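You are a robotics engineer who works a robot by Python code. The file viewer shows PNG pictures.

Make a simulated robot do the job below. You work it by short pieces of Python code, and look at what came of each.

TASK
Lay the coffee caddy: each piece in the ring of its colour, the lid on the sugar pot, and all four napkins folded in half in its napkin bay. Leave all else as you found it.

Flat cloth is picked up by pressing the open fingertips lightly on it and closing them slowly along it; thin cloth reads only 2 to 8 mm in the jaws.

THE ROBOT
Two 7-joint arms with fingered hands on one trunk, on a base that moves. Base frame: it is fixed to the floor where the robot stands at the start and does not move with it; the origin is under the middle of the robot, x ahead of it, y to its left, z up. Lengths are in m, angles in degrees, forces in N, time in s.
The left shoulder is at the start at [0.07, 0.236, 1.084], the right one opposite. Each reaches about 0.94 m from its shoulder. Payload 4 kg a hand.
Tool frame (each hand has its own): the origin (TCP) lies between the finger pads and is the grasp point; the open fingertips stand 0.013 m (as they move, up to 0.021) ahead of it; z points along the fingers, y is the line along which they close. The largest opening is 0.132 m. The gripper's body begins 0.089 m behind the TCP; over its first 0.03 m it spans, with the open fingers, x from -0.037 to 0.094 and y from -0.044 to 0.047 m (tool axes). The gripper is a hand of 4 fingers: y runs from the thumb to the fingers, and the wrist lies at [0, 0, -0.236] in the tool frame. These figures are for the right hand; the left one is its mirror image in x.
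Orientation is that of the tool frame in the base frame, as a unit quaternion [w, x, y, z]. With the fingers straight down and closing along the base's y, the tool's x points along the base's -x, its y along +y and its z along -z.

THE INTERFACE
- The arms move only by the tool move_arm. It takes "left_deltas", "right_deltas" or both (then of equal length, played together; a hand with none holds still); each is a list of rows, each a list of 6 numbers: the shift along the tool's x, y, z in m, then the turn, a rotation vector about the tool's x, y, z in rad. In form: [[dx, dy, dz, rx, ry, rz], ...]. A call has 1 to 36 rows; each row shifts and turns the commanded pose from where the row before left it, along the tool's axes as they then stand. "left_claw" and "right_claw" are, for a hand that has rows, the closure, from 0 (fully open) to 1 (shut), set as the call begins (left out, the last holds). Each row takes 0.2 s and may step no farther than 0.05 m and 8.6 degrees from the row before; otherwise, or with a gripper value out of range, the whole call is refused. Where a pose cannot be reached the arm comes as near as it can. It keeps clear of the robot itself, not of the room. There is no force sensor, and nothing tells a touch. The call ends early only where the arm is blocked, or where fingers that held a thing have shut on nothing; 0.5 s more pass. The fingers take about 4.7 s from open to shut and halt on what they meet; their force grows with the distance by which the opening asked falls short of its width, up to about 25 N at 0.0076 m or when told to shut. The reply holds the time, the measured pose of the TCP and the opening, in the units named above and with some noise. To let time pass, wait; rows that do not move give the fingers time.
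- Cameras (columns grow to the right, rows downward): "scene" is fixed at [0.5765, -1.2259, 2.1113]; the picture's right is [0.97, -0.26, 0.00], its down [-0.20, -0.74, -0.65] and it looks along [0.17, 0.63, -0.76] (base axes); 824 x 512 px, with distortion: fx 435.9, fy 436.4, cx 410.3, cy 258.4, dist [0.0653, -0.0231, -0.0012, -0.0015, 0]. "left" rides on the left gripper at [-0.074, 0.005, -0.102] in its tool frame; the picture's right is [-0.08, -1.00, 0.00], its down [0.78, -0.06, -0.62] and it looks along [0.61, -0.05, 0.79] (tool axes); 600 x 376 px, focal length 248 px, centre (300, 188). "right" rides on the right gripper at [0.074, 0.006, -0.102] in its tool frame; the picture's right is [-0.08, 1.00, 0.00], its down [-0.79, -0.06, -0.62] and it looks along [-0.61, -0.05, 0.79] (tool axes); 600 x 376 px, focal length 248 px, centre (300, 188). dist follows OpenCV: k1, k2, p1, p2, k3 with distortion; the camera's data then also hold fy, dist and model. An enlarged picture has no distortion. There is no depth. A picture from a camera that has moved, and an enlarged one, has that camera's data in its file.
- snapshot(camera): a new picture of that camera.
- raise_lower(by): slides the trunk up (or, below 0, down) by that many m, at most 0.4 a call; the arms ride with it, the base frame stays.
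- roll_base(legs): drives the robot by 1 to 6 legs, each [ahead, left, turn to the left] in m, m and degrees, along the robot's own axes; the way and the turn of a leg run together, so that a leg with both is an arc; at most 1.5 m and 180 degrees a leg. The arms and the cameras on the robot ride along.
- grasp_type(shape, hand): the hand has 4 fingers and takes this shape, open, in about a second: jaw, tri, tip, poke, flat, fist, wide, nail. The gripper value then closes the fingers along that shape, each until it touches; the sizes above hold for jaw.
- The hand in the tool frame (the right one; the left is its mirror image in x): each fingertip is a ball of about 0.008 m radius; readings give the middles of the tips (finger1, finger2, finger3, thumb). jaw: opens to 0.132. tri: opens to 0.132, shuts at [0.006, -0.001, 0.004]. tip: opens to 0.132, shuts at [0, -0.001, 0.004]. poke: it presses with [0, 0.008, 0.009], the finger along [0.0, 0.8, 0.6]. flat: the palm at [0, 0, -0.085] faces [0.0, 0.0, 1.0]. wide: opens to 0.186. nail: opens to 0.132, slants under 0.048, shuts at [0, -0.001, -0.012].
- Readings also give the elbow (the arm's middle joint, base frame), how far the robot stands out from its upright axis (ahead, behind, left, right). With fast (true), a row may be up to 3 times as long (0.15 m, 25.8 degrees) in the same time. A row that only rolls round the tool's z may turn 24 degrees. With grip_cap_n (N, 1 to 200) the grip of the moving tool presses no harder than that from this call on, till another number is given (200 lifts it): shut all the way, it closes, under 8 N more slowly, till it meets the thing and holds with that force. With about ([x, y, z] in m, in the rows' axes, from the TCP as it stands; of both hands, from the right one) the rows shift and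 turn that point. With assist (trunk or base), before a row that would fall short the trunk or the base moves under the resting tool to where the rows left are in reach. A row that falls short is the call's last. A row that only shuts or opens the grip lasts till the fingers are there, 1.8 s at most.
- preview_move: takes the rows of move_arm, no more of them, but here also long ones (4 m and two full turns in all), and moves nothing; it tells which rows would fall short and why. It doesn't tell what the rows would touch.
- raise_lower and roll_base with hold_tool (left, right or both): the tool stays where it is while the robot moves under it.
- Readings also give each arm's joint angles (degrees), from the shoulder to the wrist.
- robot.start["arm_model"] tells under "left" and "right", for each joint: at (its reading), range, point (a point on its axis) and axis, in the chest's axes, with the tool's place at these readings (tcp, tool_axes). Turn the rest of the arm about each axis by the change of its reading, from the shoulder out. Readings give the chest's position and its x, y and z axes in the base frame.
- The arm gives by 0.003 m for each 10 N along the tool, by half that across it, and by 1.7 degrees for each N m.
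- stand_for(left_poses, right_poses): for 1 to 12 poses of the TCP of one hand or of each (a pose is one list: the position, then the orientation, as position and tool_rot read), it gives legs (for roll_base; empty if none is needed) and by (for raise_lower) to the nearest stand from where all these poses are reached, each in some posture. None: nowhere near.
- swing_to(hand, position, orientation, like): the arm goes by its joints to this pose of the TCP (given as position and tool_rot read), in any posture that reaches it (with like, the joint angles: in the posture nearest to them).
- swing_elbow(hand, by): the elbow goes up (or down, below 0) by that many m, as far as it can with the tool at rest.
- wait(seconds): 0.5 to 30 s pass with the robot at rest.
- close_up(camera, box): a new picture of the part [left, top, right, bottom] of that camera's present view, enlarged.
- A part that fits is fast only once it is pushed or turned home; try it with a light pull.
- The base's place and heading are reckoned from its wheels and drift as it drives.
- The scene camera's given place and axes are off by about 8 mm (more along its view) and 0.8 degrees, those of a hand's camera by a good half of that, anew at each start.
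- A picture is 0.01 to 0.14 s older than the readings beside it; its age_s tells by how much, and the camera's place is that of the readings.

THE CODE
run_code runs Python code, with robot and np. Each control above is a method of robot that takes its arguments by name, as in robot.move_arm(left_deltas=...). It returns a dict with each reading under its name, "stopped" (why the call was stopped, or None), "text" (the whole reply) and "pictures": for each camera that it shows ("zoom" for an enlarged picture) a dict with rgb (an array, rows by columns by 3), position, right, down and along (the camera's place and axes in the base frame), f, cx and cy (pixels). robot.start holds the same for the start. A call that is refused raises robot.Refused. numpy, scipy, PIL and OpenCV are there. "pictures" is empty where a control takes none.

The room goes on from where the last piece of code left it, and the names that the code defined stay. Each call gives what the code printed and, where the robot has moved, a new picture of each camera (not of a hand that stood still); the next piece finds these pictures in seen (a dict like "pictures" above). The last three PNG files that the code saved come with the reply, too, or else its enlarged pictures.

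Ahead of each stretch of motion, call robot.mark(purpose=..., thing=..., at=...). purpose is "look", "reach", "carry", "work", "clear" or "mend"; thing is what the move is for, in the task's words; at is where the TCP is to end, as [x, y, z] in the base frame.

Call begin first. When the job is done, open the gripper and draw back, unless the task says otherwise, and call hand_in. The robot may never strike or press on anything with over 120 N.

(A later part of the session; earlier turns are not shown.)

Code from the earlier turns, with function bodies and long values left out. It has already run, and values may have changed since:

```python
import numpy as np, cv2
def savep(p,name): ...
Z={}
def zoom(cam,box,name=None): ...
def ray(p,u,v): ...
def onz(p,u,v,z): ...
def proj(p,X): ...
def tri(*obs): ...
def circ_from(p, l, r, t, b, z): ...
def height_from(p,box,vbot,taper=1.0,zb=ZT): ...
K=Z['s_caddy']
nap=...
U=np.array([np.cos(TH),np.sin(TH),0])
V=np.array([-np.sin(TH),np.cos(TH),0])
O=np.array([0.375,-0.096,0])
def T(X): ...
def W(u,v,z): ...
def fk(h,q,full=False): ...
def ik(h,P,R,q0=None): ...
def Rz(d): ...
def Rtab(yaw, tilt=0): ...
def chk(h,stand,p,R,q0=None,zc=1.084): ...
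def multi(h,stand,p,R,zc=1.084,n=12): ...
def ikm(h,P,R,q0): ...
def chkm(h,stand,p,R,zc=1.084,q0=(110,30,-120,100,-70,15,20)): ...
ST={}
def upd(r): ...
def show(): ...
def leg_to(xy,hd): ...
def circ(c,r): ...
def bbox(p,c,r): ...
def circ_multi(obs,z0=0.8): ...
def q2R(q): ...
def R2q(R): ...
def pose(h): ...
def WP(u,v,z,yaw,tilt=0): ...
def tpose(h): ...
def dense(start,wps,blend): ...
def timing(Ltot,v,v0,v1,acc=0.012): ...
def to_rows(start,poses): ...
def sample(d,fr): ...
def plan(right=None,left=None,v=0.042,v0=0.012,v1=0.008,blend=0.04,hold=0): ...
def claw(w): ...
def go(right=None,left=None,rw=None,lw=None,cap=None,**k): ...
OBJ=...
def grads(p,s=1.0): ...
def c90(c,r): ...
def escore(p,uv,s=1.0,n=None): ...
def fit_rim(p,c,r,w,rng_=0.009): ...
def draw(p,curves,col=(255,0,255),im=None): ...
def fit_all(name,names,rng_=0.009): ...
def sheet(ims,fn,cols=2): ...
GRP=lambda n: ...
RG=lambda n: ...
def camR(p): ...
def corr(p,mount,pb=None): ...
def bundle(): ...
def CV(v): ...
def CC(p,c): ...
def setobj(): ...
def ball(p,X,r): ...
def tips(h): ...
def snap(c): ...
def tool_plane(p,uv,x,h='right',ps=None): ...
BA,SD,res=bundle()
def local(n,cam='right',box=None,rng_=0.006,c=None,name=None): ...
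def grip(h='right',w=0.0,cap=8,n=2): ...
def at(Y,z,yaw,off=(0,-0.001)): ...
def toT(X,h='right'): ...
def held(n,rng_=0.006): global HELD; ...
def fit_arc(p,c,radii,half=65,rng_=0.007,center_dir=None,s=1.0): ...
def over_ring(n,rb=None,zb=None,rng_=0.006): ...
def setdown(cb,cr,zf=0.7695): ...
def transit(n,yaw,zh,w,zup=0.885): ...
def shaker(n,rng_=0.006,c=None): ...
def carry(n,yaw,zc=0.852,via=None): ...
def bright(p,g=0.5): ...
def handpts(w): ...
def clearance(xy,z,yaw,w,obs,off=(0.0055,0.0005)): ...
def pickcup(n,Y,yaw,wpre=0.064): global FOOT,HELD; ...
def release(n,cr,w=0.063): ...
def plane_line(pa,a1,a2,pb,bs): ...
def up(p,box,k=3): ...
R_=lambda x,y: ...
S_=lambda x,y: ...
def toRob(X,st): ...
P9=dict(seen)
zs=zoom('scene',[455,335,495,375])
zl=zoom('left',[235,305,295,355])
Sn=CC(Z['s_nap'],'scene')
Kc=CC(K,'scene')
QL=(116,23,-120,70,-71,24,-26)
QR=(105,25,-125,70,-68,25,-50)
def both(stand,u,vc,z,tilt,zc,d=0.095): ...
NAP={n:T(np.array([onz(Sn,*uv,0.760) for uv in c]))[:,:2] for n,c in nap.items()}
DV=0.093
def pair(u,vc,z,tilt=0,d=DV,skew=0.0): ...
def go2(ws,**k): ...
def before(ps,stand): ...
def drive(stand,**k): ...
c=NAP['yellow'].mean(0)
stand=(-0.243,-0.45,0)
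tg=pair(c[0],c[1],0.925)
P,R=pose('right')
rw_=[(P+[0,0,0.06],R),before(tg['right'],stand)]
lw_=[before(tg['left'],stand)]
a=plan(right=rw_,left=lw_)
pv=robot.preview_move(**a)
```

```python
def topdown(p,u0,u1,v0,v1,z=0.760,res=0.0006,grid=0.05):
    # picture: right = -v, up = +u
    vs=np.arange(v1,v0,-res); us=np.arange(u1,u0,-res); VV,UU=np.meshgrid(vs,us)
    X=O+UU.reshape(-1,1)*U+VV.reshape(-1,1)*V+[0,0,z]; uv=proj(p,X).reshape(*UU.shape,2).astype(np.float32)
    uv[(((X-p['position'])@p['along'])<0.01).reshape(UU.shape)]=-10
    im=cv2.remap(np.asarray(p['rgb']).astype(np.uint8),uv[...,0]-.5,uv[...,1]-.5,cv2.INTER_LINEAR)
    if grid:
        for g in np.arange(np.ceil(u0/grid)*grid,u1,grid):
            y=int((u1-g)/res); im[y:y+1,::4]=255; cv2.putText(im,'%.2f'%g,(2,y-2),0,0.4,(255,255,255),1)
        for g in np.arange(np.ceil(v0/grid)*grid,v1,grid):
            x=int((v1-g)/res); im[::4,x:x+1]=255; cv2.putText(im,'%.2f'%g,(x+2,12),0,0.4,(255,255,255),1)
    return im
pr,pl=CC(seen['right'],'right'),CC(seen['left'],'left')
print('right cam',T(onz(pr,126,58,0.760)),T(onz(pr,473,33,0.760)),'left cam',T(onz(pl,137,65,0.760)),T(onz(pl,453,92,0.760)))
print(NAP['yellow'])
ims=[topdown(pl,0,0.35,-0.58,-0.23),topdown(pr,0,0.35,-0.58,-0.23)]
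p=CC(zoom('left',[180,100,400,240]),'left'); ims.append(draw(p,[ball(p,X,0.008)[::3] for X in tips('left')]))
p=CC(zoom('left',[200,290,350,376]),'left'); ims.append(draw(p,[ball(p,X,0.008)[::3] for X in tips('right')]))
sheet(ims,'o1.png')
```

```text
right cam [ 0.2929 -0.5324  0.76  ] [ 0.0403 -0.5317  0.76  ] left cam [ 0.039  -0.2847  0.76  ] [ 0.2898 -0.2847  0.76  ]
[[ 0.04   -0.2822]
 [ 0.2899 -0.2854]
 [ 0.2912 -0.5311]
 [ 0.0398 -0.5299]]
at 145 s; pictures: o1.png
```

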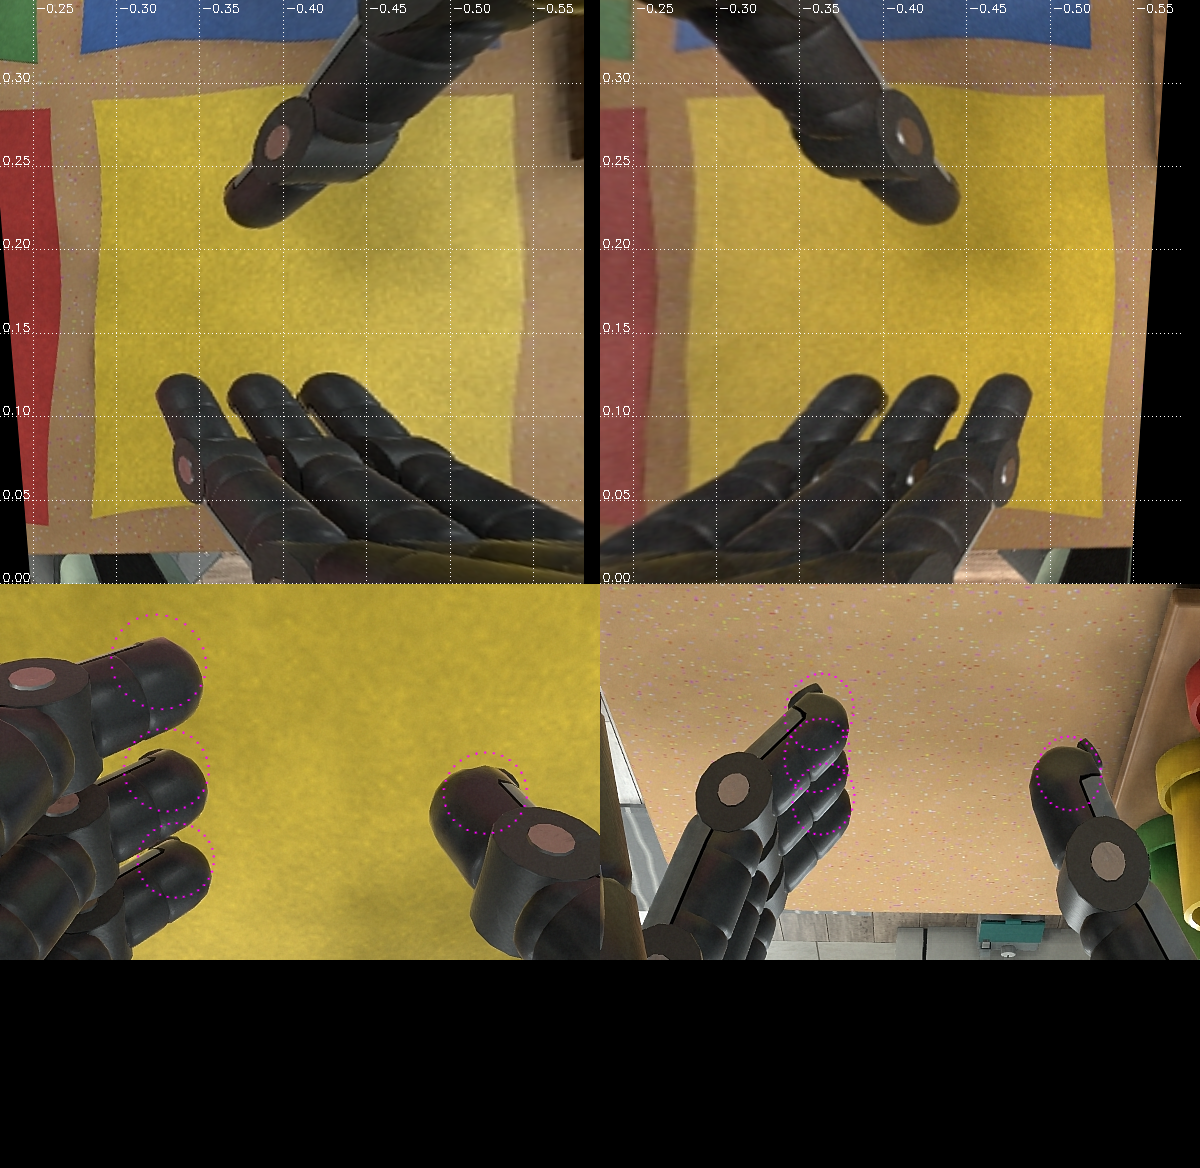

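```python
robot.mark(purpose='reach',thing='yellow napkin',at=pair(0.167,-0.409,0.771)['right'][0].tolist())
go2([pair(0.167,-0.409,0.800,skew=-0.001),pair(0.167,-0.409,0.7705,skew=-0.001)],v=0.022,v1=0.003,blend=0.01)
print(ST['left_fingertips'],ST['right_fingertips'])
def crosslook(fn='o1.png',extra=[]):
    ims=[]
    for c,o in(('left','right'),('right','left')):
        p0=CC(snap(c),c); uv=proj(p0,pose(o)[0]); 
        box=[int(np.clip(uv[0]-75,0,450)),int(np.clip(uv[1]-55,0,282))]; box+= [box[0]+150,box[1]+94]
        ims.append(zoom(c,box)['rgb'])
    sheet(ims+extra,fn)
crosslook()
```

```text
right n 6 [ 0.1673 -0.5024  0.7724] yaw 90.0 z [-0.003  0.001 -1.   ] err mm [-0.7 -0.4  1.9] w 0.0449 q [107.0, 18.0, -117.0, 119.0, -64.0, 4.0, 9.0]
left n 6 [ 0.1662 -0.316   0.773 ] yaw 90.1 z [ 0.  0. -1.] err mm [ 0.2 -0.   2.5] w 0.0441 q [109.0, 29.0, -121.0, 124.0, -63.0, 2.0, 1.0]
[[-0.0226, 0.03, 0.0054], [-0.0003, 0.0302, 0.0051], [0.0228, 0.0298, 0.0049], [-0.0003, -0.0323, 0.0043]] [[0.0239, 0.0302, 0.0047], [0.0002, 0.0295, 0.0053], [-0.0224, 0.0295, 0.0055], [0.0003, -0.032, 0.003]]
at 147 s; pictures: scene, right, left, o1.png
```

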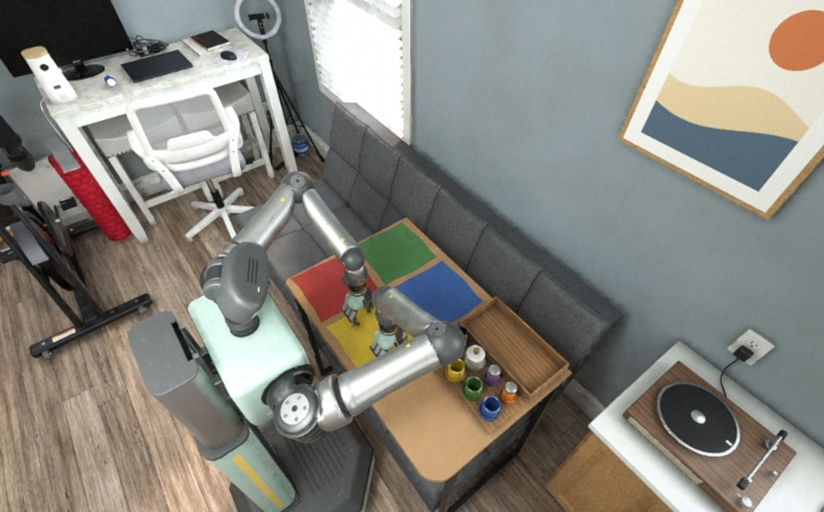

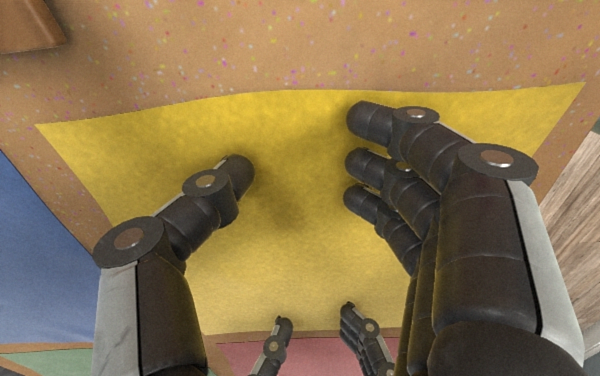

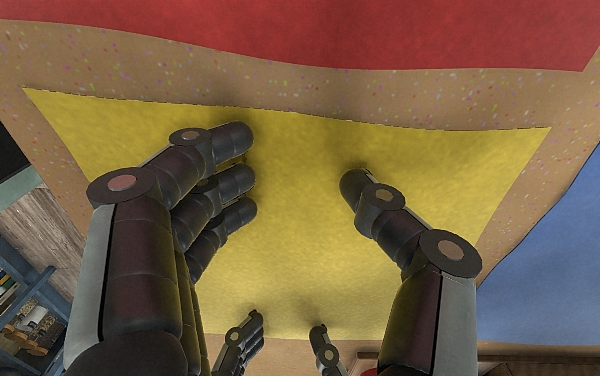

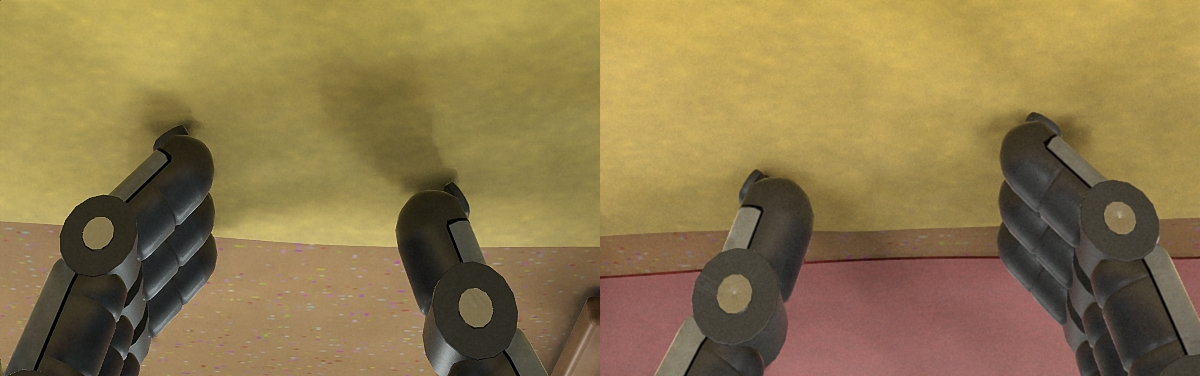

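```python
def grip2(w,cap=20,n=2):
    r=upd(robot.move_arm(left_deltas=[[0.]*6]*n,right_deltas=[[0.]*6]*n,left_claw=claw(w),right_claw=claw(w),grip_cap_n=cap))
    for h in('left','right'): print(h,'w',ST[h+'_width'],ST[h+'_fingertips'],*tpose(h))
    print('t',ST['t']); return r
robot.mark(purpose='work',thing='yellow napkin',at=pose('right')[0].tolist())
grip2(0.0,cap=20,n=2)
crosslook()
```

```text
left w 0.0012 [[-0.0238, -0.0087, -0.0003], [0.0005, 0.0073, 0.004], [0.0235, 0.0001, 0.003], [0.0001, -0.01, 0.0015]] [ 0.1665 -0.3172  0.7734] yaw 90.0 z [ 0.001 -0.002 -1.   ]
right w 0.0 [[0.0229, -0.0052, 0.0015], [-0.0006, 0.0104, 0.0046], [-0.0232, -0.0004, 0.0041], [0.0001, -0.0068, 0.0029]] [ 0.1688 -0.5011  0.7726] yaw 90.0 z [ 0.007  0.005 -1.   ]
t 149.9
at 150 s; pictures: scene, right, left, o1.png
```

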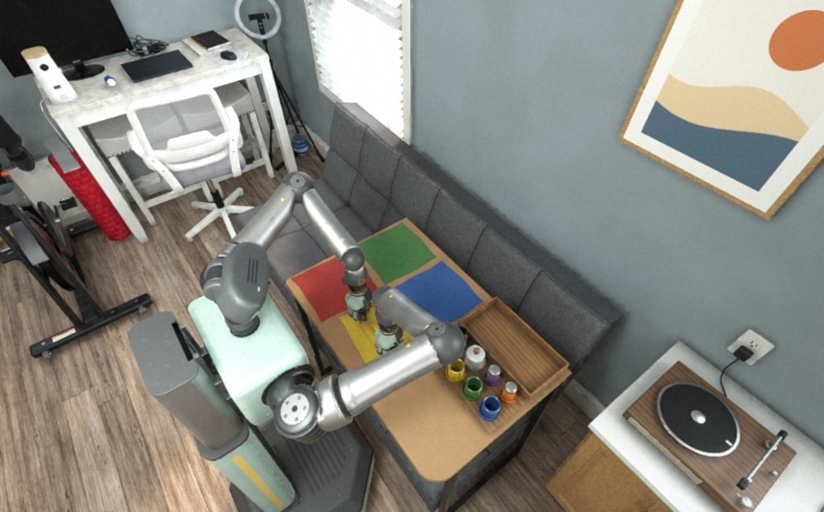

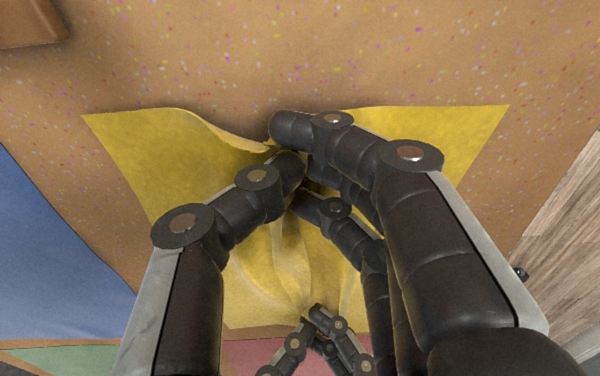

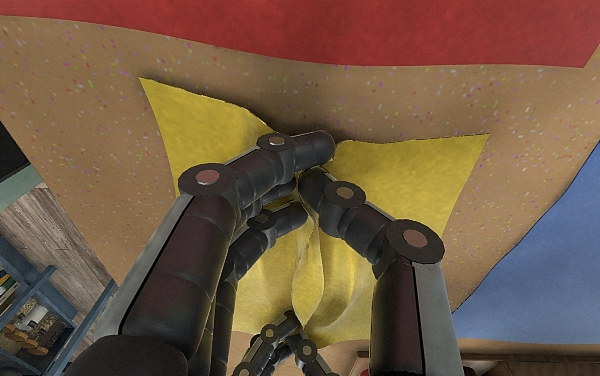

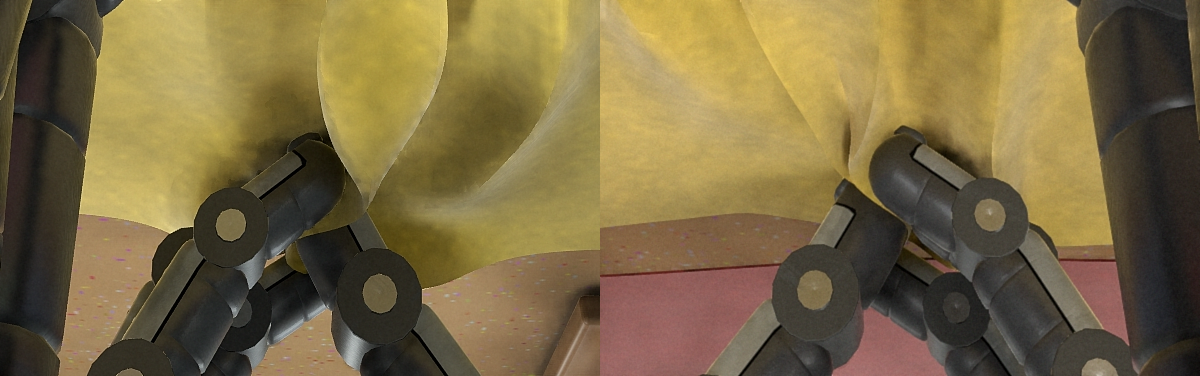

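```python
pr,pl=CC(seen['right'],'right'),CC(seen['left'],'left')
print('right cam',T(onz(pr,81,115,0.761)),T(onz(pr,510,104,0.761)),'left cam',T(onz(pl,138,77,0.761)),T(onz(pl,490,133,0.761)))
robot.mark(purpose='carry',thing='yellow napkin',at=pair(0.55,-0.728,0.79)['right'][0].tolist())
go2([pair(0.167,-0.409,0.905,skew=-0.001)],v=0.022,v0=0.005,v1=0.01)
print(ST['left_fingertips'],ST['right_fingertips'])
zs=zoom('scene',[320,280,430,380],'s_y1')
```

```text
right cam [ 0.271  -0.5319  0.761 ] [ 0.0696 -0.522   0.761 ] left cam [ 0.0932 -0.2766  0.761 ] [ 0.2609 -0.2903  0.761 ]
right n 9 [ 0.1678 -0.502   0.9021] yaw 90.0 z [-0.002 -0.004 -1.   ] err mm [-0.2  0.  -2.9] w 0.0 q [120.0, 21.0, -106.0, 122.0, -71.0, 21.0, 11.0]
left n 9 [ 0.1664 -0.3163  0.9019] yaw 89.7 z [ 0.002  0.001 -1.   ] err mm [ 0.4 -0.3 -3.1] w 0.0008 q [124.0, 32.0, -112.0, 128.0, -71.0, 21.0, 3.0]
[[-0.0224, -0.0101, -0.0003], [-0.0006, 0.0083, 0.0045], [0.023, -0.0005, 0.0032], [-0.0001, -0.0084, 0.0012]] [[0.0229, -0.0052, 0.0015], [-0.0002, 0.0111, 0.0068], [-0.0232, -0.0004, 0.0041], [-0.0003, -0.006, 0.0026]]
at 153 s; pictures: scene, right, left, s_y1.png
```

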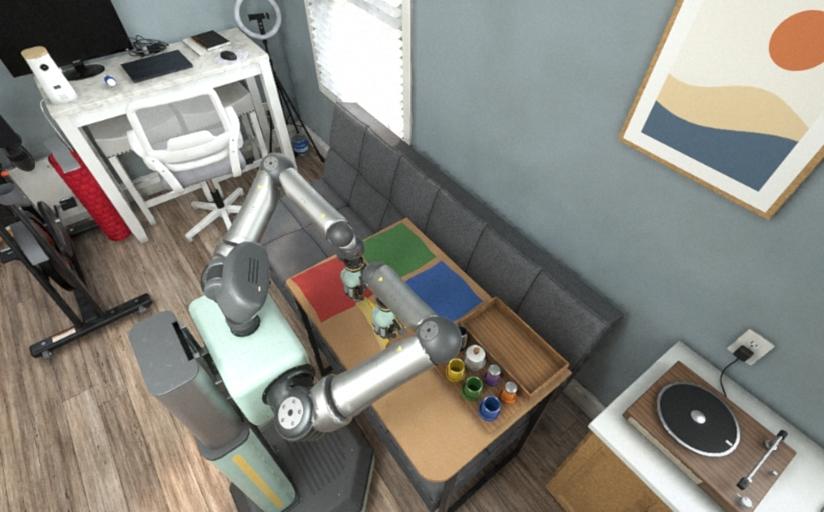

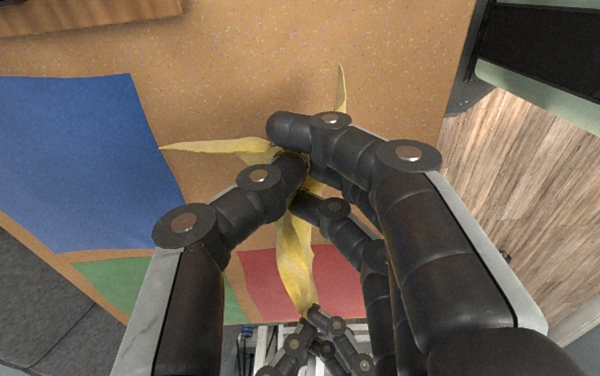

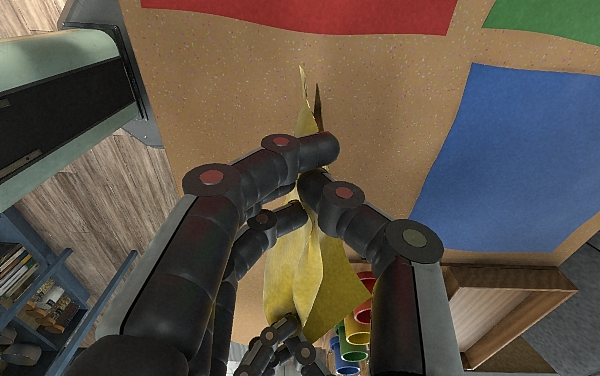

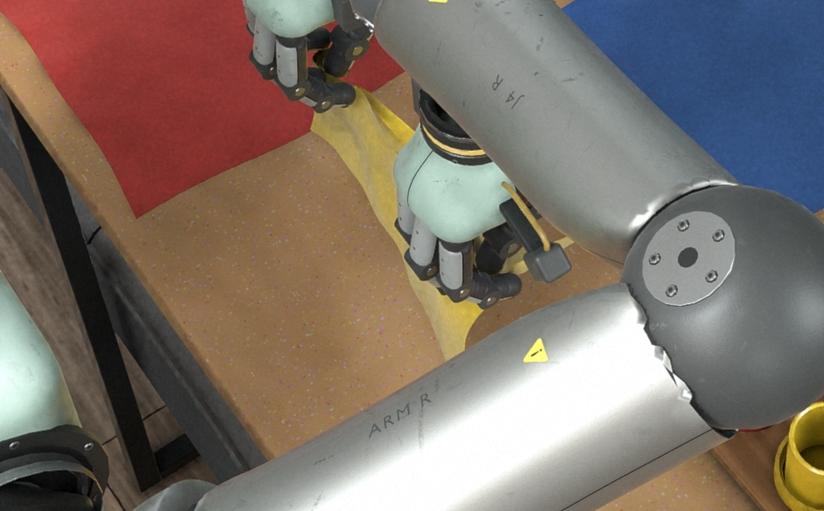

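```python
a=zoom('right',[140,40,420,220]); b=zoom('left',[220,40,420,200]); c_=zoom('left',[220,200,420,376]); d_=zoom('right',[220,200,420,376])
sheet([a['rgb'],b['rgb'],c_['rgb'],d_['rgb']],'o1.png')
pr,pl=CC(seen['right'],'right'),CC(seen['left'],'left')
for n,p,uv in [('R far corner',pr,(158,149)),('R near corner',pr,(341,63)),('L a',pl,(301,63)),('L b',pl,(317,83))]:
    h='right' if p is pr else 'left'; P,R=pose(h); o,d=ray(p,*uv)
    print(n,[(T(o+d*s).round(3).tolist(),round(float(np.linalg.norm(o+d*s-P)),3)) for s in(0.2,0.22,0.24)])
print(T(tri((pr,158,149),(pl,371,296))[0]),tri((pr,158,149),(pl,371,296))[1])
```

```text
R far corner [([0.267, -0.493, 0.853], 0.111), ([0.277, -0.485, 0.838], 0.128), ([0.288, -0.477, 0.823], 0.146)]
R near corner [([0.136, -0.529, 0.811], 0.1), ([0.133, -0.525, 0.792], 0.118), ([0.13, -0.52, 0.773], 0.136)]
L a [([0.165, -0.28, 0.808], 0.1), ([0.165, -0.284, 0.789], 0.118), ([0.166, -0.288, 0.769], 0.136)]
L b [([0.178, -0.292, 0.812], 0.094), ([0.18, -0.297, 0.792], 0.112), ([0.181, -0.302, 0.773], 0.13)]
[ 0.2593 -0.4981  0.8622] [0.001, 0.001]
at 153 s; pictures: o1.png
```

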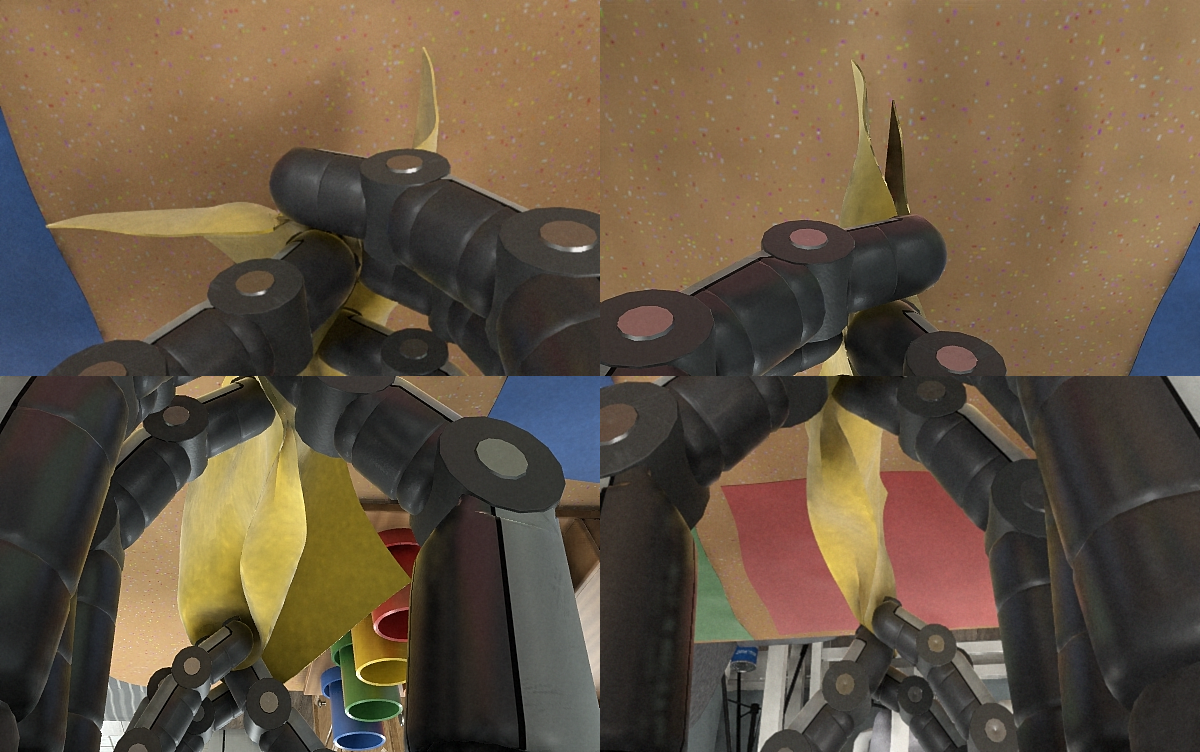

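```python
grip2(0.0,cap=5,n=2)
```

```text
left w 0.0 [[-0.0232, -0.0046, 0.0029], [-0.0006, 0.0083, 0.0045], [0.0236, 0.001, 0.0041], [-0.0002, -0.0093, 0.0018]] [ 0.1663 -0.3158  0.9019] yaw 89.9 z [ 0.002  0.001 -1.   ]
right w 0.0 [[0.023, -0.001, 0.0033], [0.0, 0.0103, 0.0068], [-0.0229, -0.0001, 0.0052], [-0.0003, -0.006, 0.0026]] [ 0.1683 -0.5026  0.9026] yaw 90.0 z [-0.001 -0.006 -1.   ]
t 153.7
at 154 s; pictures: scene
```

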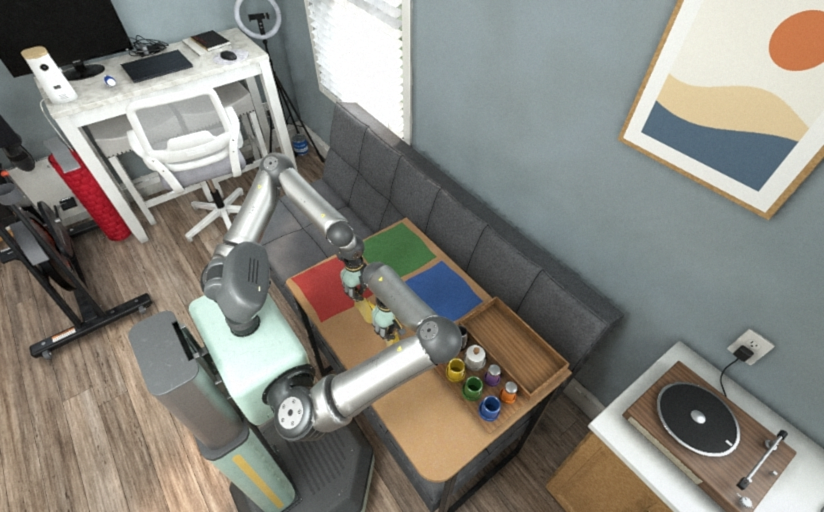

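```python
a=snap('right'); b=snap('left'); c_=zoom('left',[220,200,420,376]); d_=zoom('right',[230,100,370,220])
sheet([a['rgb'],b['rgb'],c_['rgb'],d_['rgb']],'o1.png')
```

```text
at 156 s; pictures: o1.png
```

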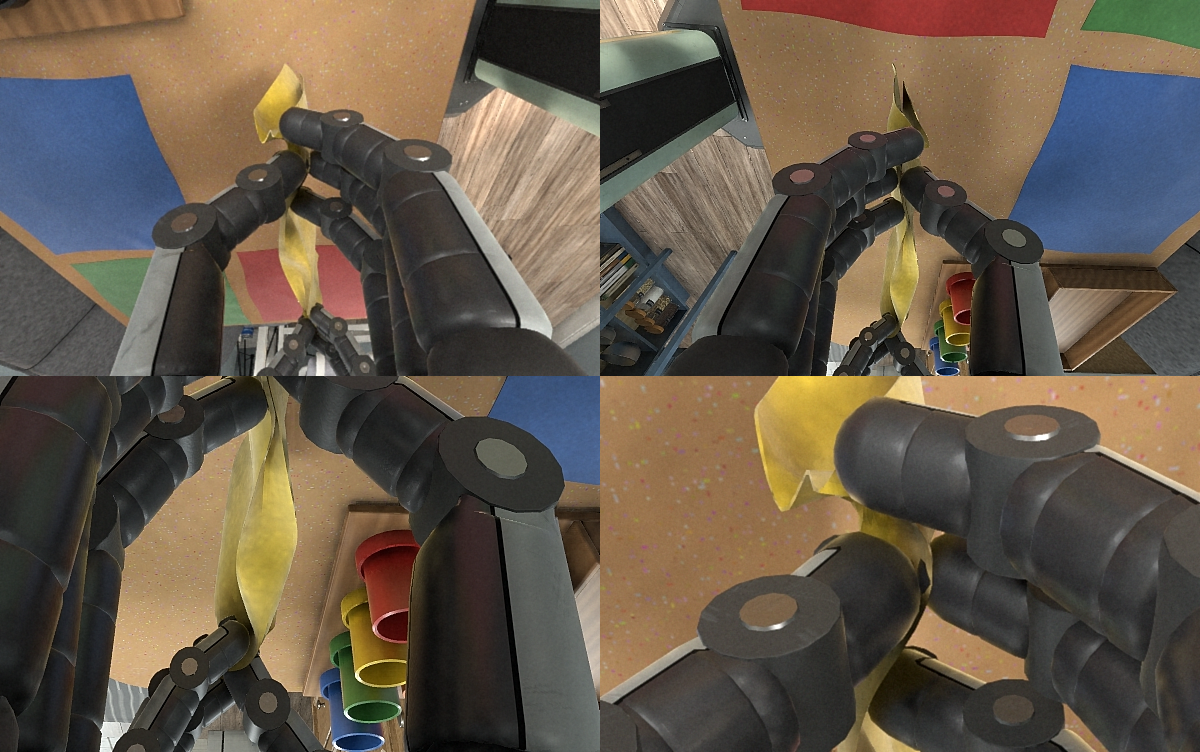

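```python
BAYV=-0.729; BAYSTAND=(-0.238,-0.715,0)
go2([pair(0.47,-0.42,0.94,10)],v=0.035,v0=0.01,v1=0.008)
drive(BAYSTAND)
print(tpose('left'),tpose('right'))
zs=zoom('scene',[430,270,590,420],'s_y2')
```

```text
right n 12 [ 0.4705 -0.5138  0.9376] yaw 90.1 z [ 0.169  0.005 -0.986] err mm [ 0.5 -0.8 -2.4] w 0.0 q [115.0, 0.0, -127.0, 52.0, -69.0, 34.0, -36.0]
left n 12 [ 0.4705 -0.3262  0.9385] yaw 90.2 z [ 0.17   0.004 -0.986] err mm [ 0.5  0.8 -1.5] w 0.0 q [116.0, 5.0, -127.0, 56.0, -68.0, 33.0, -38.0]
base [-0.2387 -0.7257] hd 0.2 t 162.0 w 0.0 0.0
(array([ 0.4765, -0.6091,  0.9389]), 'yaw 89.8', 'z', array([ 0.17 ,  0.003, -0.986])) (array([ 0.4749, -0.7966,  0.9374]), 'yaw 89.7', 'z', array([ 0.169,  0.005, -0.986]))
at 162 s; pictures: scene, right, left, s_y2.png
```

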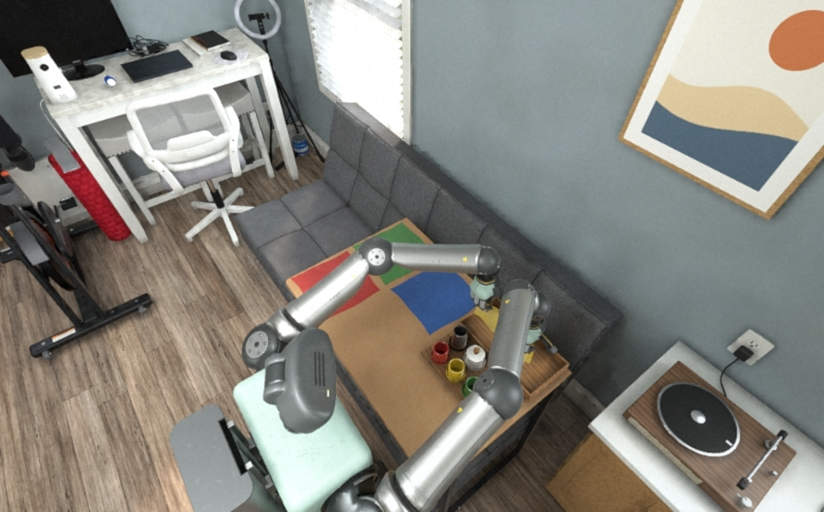

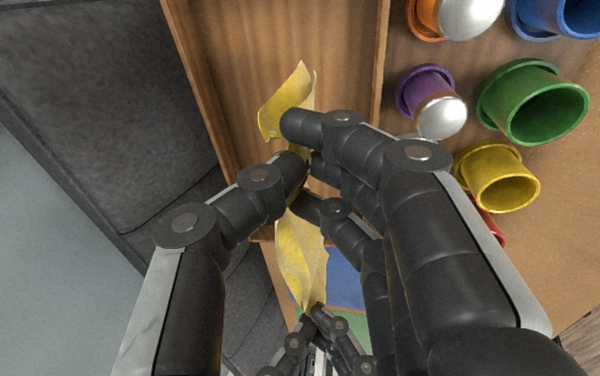

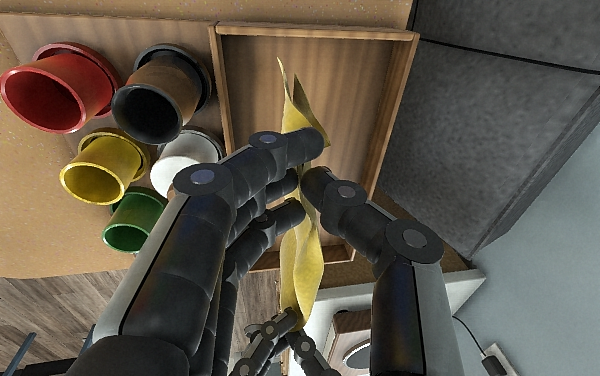

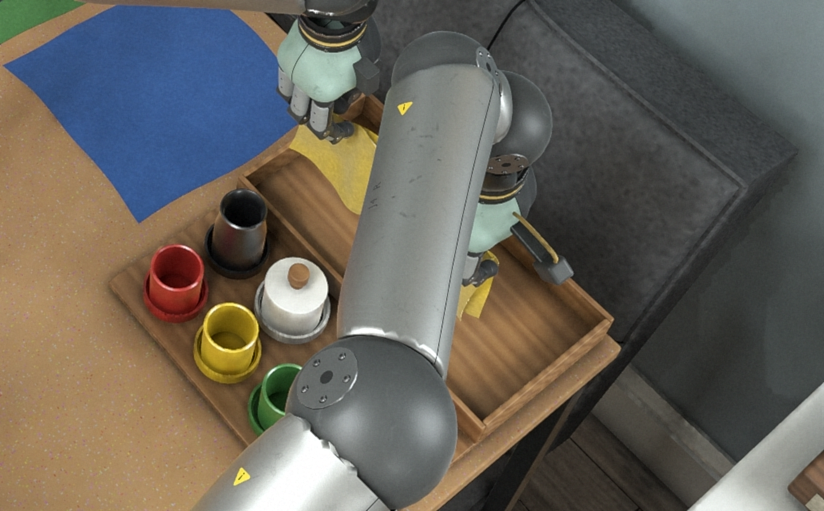

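```python
BA['left'][1]-=0.0; 
pr,pl=CC(seen['right'],'right'),CC(seen['left'],'left')
ims=[topdown(pl,0.33,0.63,-0.92,-0.53,z=0.801,res=0.0006,grid=0.05),topdown(pr,0.33,0.63,-0.92,-0.53,z=0.801,res=0.0006,grid=0.05)]
sheet(ims,'o1.png')
print('bay in',T(onz(pl,218,28,0.801)),T(onz(pl,412,36,0.801)),'near wall in (right cam)',T(onz(pr,380,2,0.801)),'far',T(onz(pr,172,2,0.801)))
Y,Y2,im=local('black','left',rng_=0.012); print(OBJ['black'])
ps=CC(Z['s_y2'],'scene')
for n,a,b in [('L near corner',(pl,277,56),(ps,290,148)),('R corner1',(pr,301,60),(ps,478,317)),('R corner2',(pr,315,70),(ps,461,320))]:
    X,e=tri(a,b); print(n,T(X),e)
```

```text
bay in [ 0.4311 -0.5583  0.801 ] [ 0.5986 -0.5548  0.801 ] near wall in (right cam) [ 0.432  -0.8523  0.801 ] far [ 0.5993 -0.8649  0.801 ]
black left at z [ 0.382  -0.6092  0.855 ] by size [ 0.3802 -0.611   0.8506] sc 3.9
[np.float64(0.37406475508601605), np.float64(-0.6131813540335697), 0.855, 0.023, 0.002]
L near corner [ 0.476  -0.5731  0.8171] [0.0003, 0.0003]
R corner1 [ 0.4905 -0.8209  0.8229] [0.0002, 0.0002]
R corner2 [ 0.4809 -0.8108  0.8124] [0.0005, 0.0005]
at 162 s; pictures: o1.png
```

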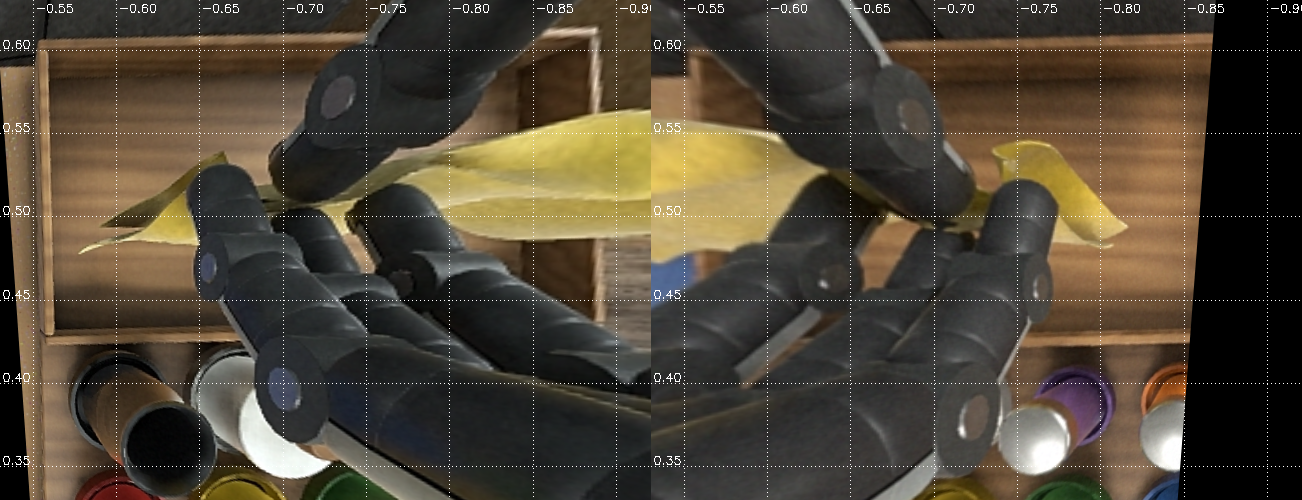

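```python
VC=-0.726
robot.mark(purpose='carry',thing='yellow napkin',at=pair(0.56,VC,0.792)['right'][0].tolist())
go2([pair(0.446,VC,0.915,10),pair(0.441,VC,0.886,10),pair(0.462,VC,0.874,11),pair(0.505,VC,0.842,15)],v=0.014,v0=0.008,v1=0.008,blend=0.01)
zs=zoom('scene',[430,270,590,420],'s_y3')
```

```text
right n 12 [ 0.5046 -0.8177  0.8426] yaw 90.0 z [ 0.26   0.001 -0.966] err mm [-0.4  1.3  0.6] w 0.0 q [106.0, 4.0, -126.0, 55.0, -60.0, 20.0, -34.0]
left n 12 [ 0.5048 -0.632   0.8419] yaw 89.9 z [ 0.26   0.001 -0.966] err mm [-0.2  1.  -0.1] w 0.0 q [106.0, 4.0, -127.0, 55.0, -59.0, 21.0, -34.0]
at 166 s; pictures: scene, right, left, s_y3.png
```

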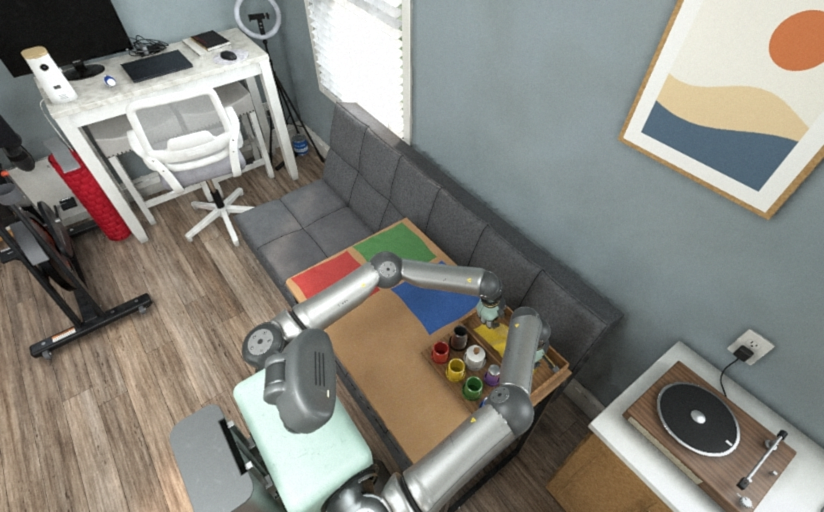

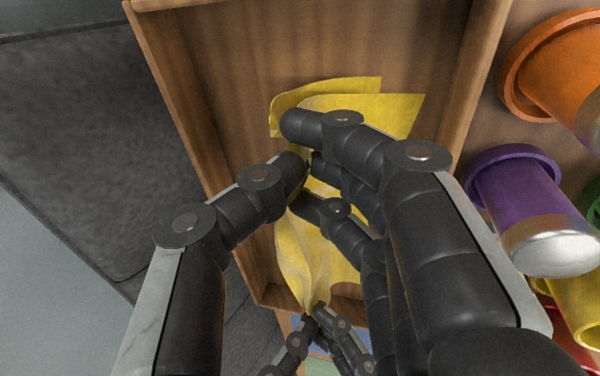

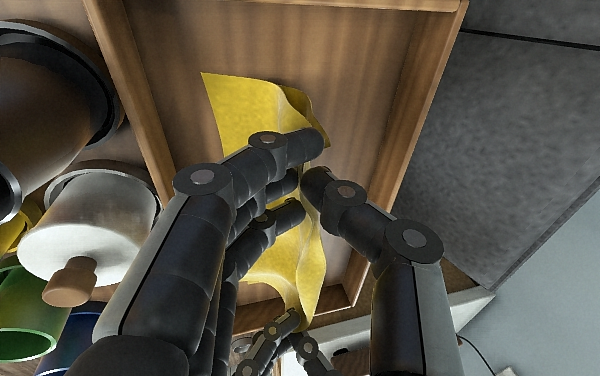

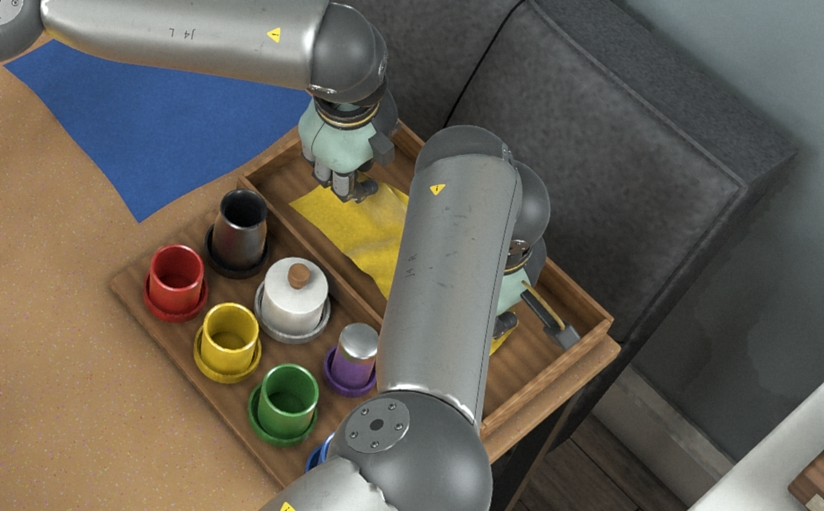

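```python
pr,pl=CC(seen['right'],'right'),CC(seen['left'],'left')
for n,p,uv in [('R top',pr,(426,94)),('R low',pr,(381,77)),('L top',pl,(200,72))]: 
    X=onz(p,*uv,0.772); print(n,T(X),np.linalg.norm(X-pose('right' if p is pr else 'left')[0]))
a=zoom('right',[250,50,450,170]); b=zoom('left',[180,50,360,170]); c_=zoom('left',[210,200,390,350]); d_=zoom('right',[230,200,410,350])
sheet([a['rgb'],b['rgb'],c_['rgb'],d_['rgb']],'o1.png')
```

```text
R top [ 0.442  -0.8318  0.772 ] 0.09536593301678248
R low [ 0.4696 -0.8419  0.772 ] 0.08240709966431732
L top [ 0.4598 -0.5981  0.772 ] 0.08980164317757668
at 166 s; pictures: o1.png
```

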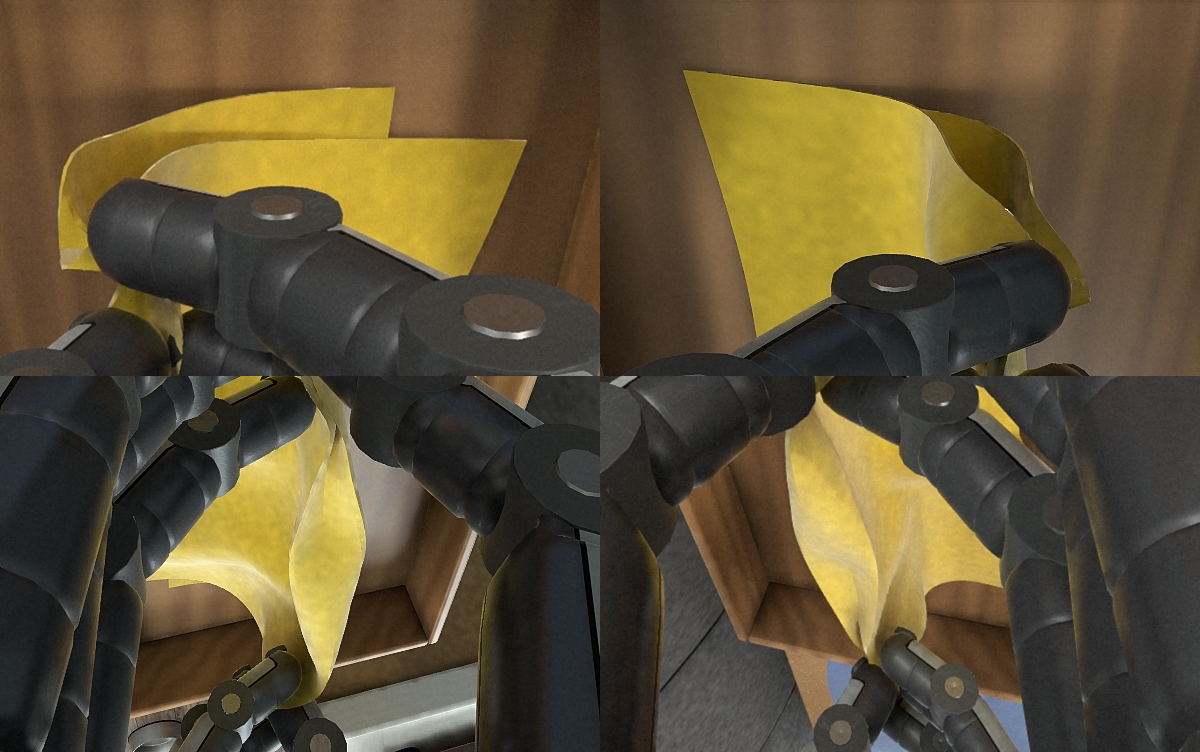

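```python
go2([pair(0.542,VC,0.812,22),pair(0.568,VC,0.795,26)],v=0.012,v0=0.008,v1=0.005,blend=0.01)
pr,pl=CC(snap('right'),'right'),CC(snap('left'),'left')
crosslook(extra=[topdown(pl,0.40,0.63,-0.80,-0.53,z=0.772,res=0.0005),topdown(pr,0.40,0.63,-0.92,-0.65,z=0.772,res=0.0005)])
```

```text
right n 8 [ 0.5687 -0.82    0.7953] yaw 90.2 z [ 0.44  -0.002 -0.898] err mm [ 0.7 -1.   0.3] w 0.0 q [97.0, 2.0, -126.0, 45.0, -50.0, 10.0, -37.0]
left n 8 [ 0.5686 -0.6328  0.7952] yaw 90.0 z [ 0.441 -0.004 -0.897] err mm [0.6 0.2 0.2] w 0.0 q [97.0, 1.0, -127.0, 45.0, -50.0, 10.0, -37.0]
at 168 s; pictures: scene, right, left, o1.png
```

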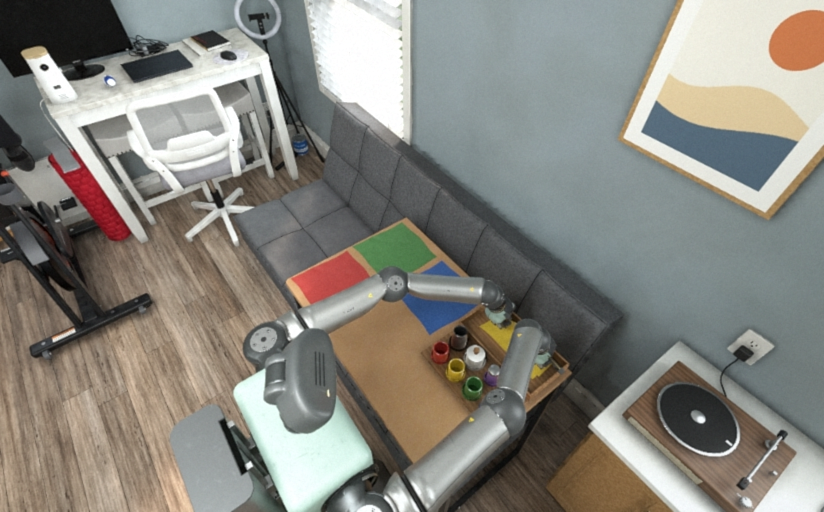

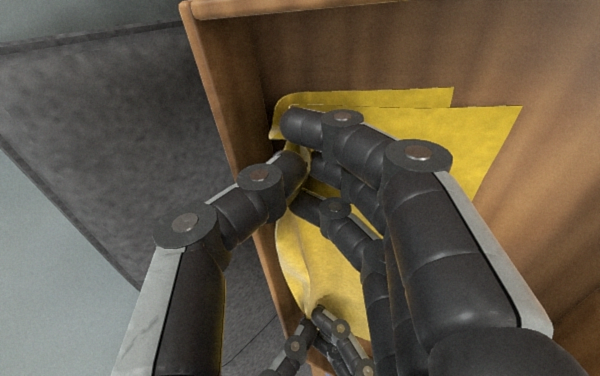

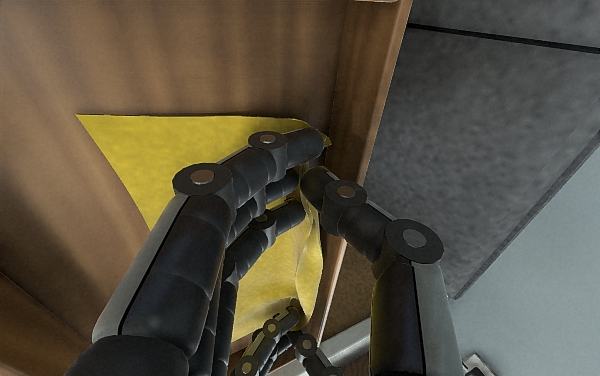

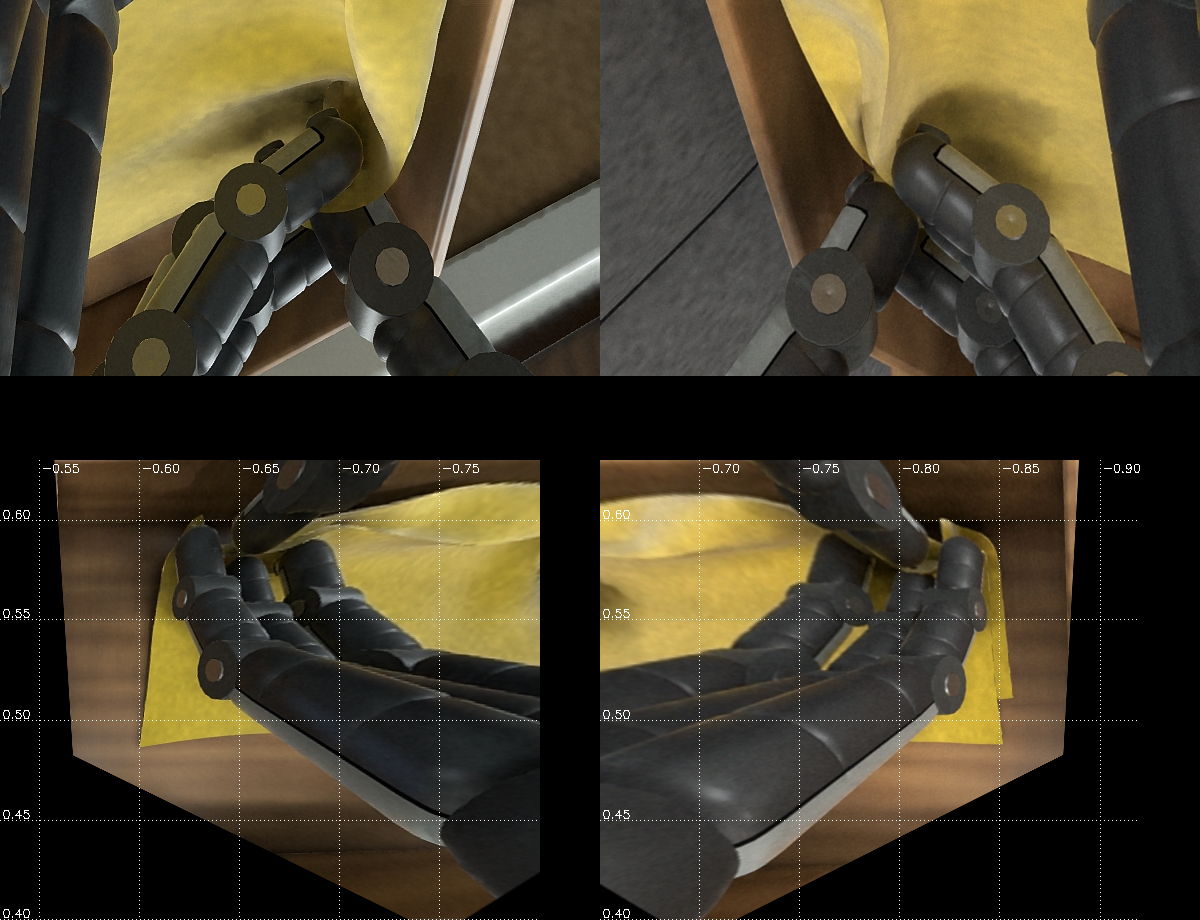

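```python
robot.mark(purpose='mend',thing='yellow napkin',at=pair(0.528,VC,0.794)['right'][0].tolist())
go2([pair(0.505,VC,0.872,15),pair(0.475,VC,0.902,10),pair(0.438,VC,0.900,8),pair(0.437,VC,0.880,8),pair(0.456,VC,0.864,9),pair(0.500,VC,0.820,14),pair(0.527,VC,0.796,19)],v=0.015,v0=0.008,v1=0.005,blend=0.01)
pr,pl=CC(snap('right'),'right'),CC(snap('left'),'left')
crosslook(extra=[topdown(pl,0.40,0.63,-0.80,-0.53,z=0.772,res=0.0005),topdown(pr,0.40,0.63,-0.92,-0.65,z=0.772,res=0.0005)])
```

```text
right n 23 [ 0.5267 -0.8186  0.7967] yaw 89.8 z [ 0.328  0.001 -0.945] err mm [-0.3  0.4  0.7] w 0.0 q [99.0, 4.0, -123.0, 51.0, -57.0, 12.0, -37.0]
left n 23 [ 0.5264 -0.6331  0.7962] yaw 90.0 z [ 0.324  0.001 -0.946] err mm [-0.6 -0.1  0.2] w 0.0 q [99.0, 3.0, -124.0, 50.0, -57.0, 13.0, -37.0]
at 173 s; pictures: scene, right, left, o1.png
```

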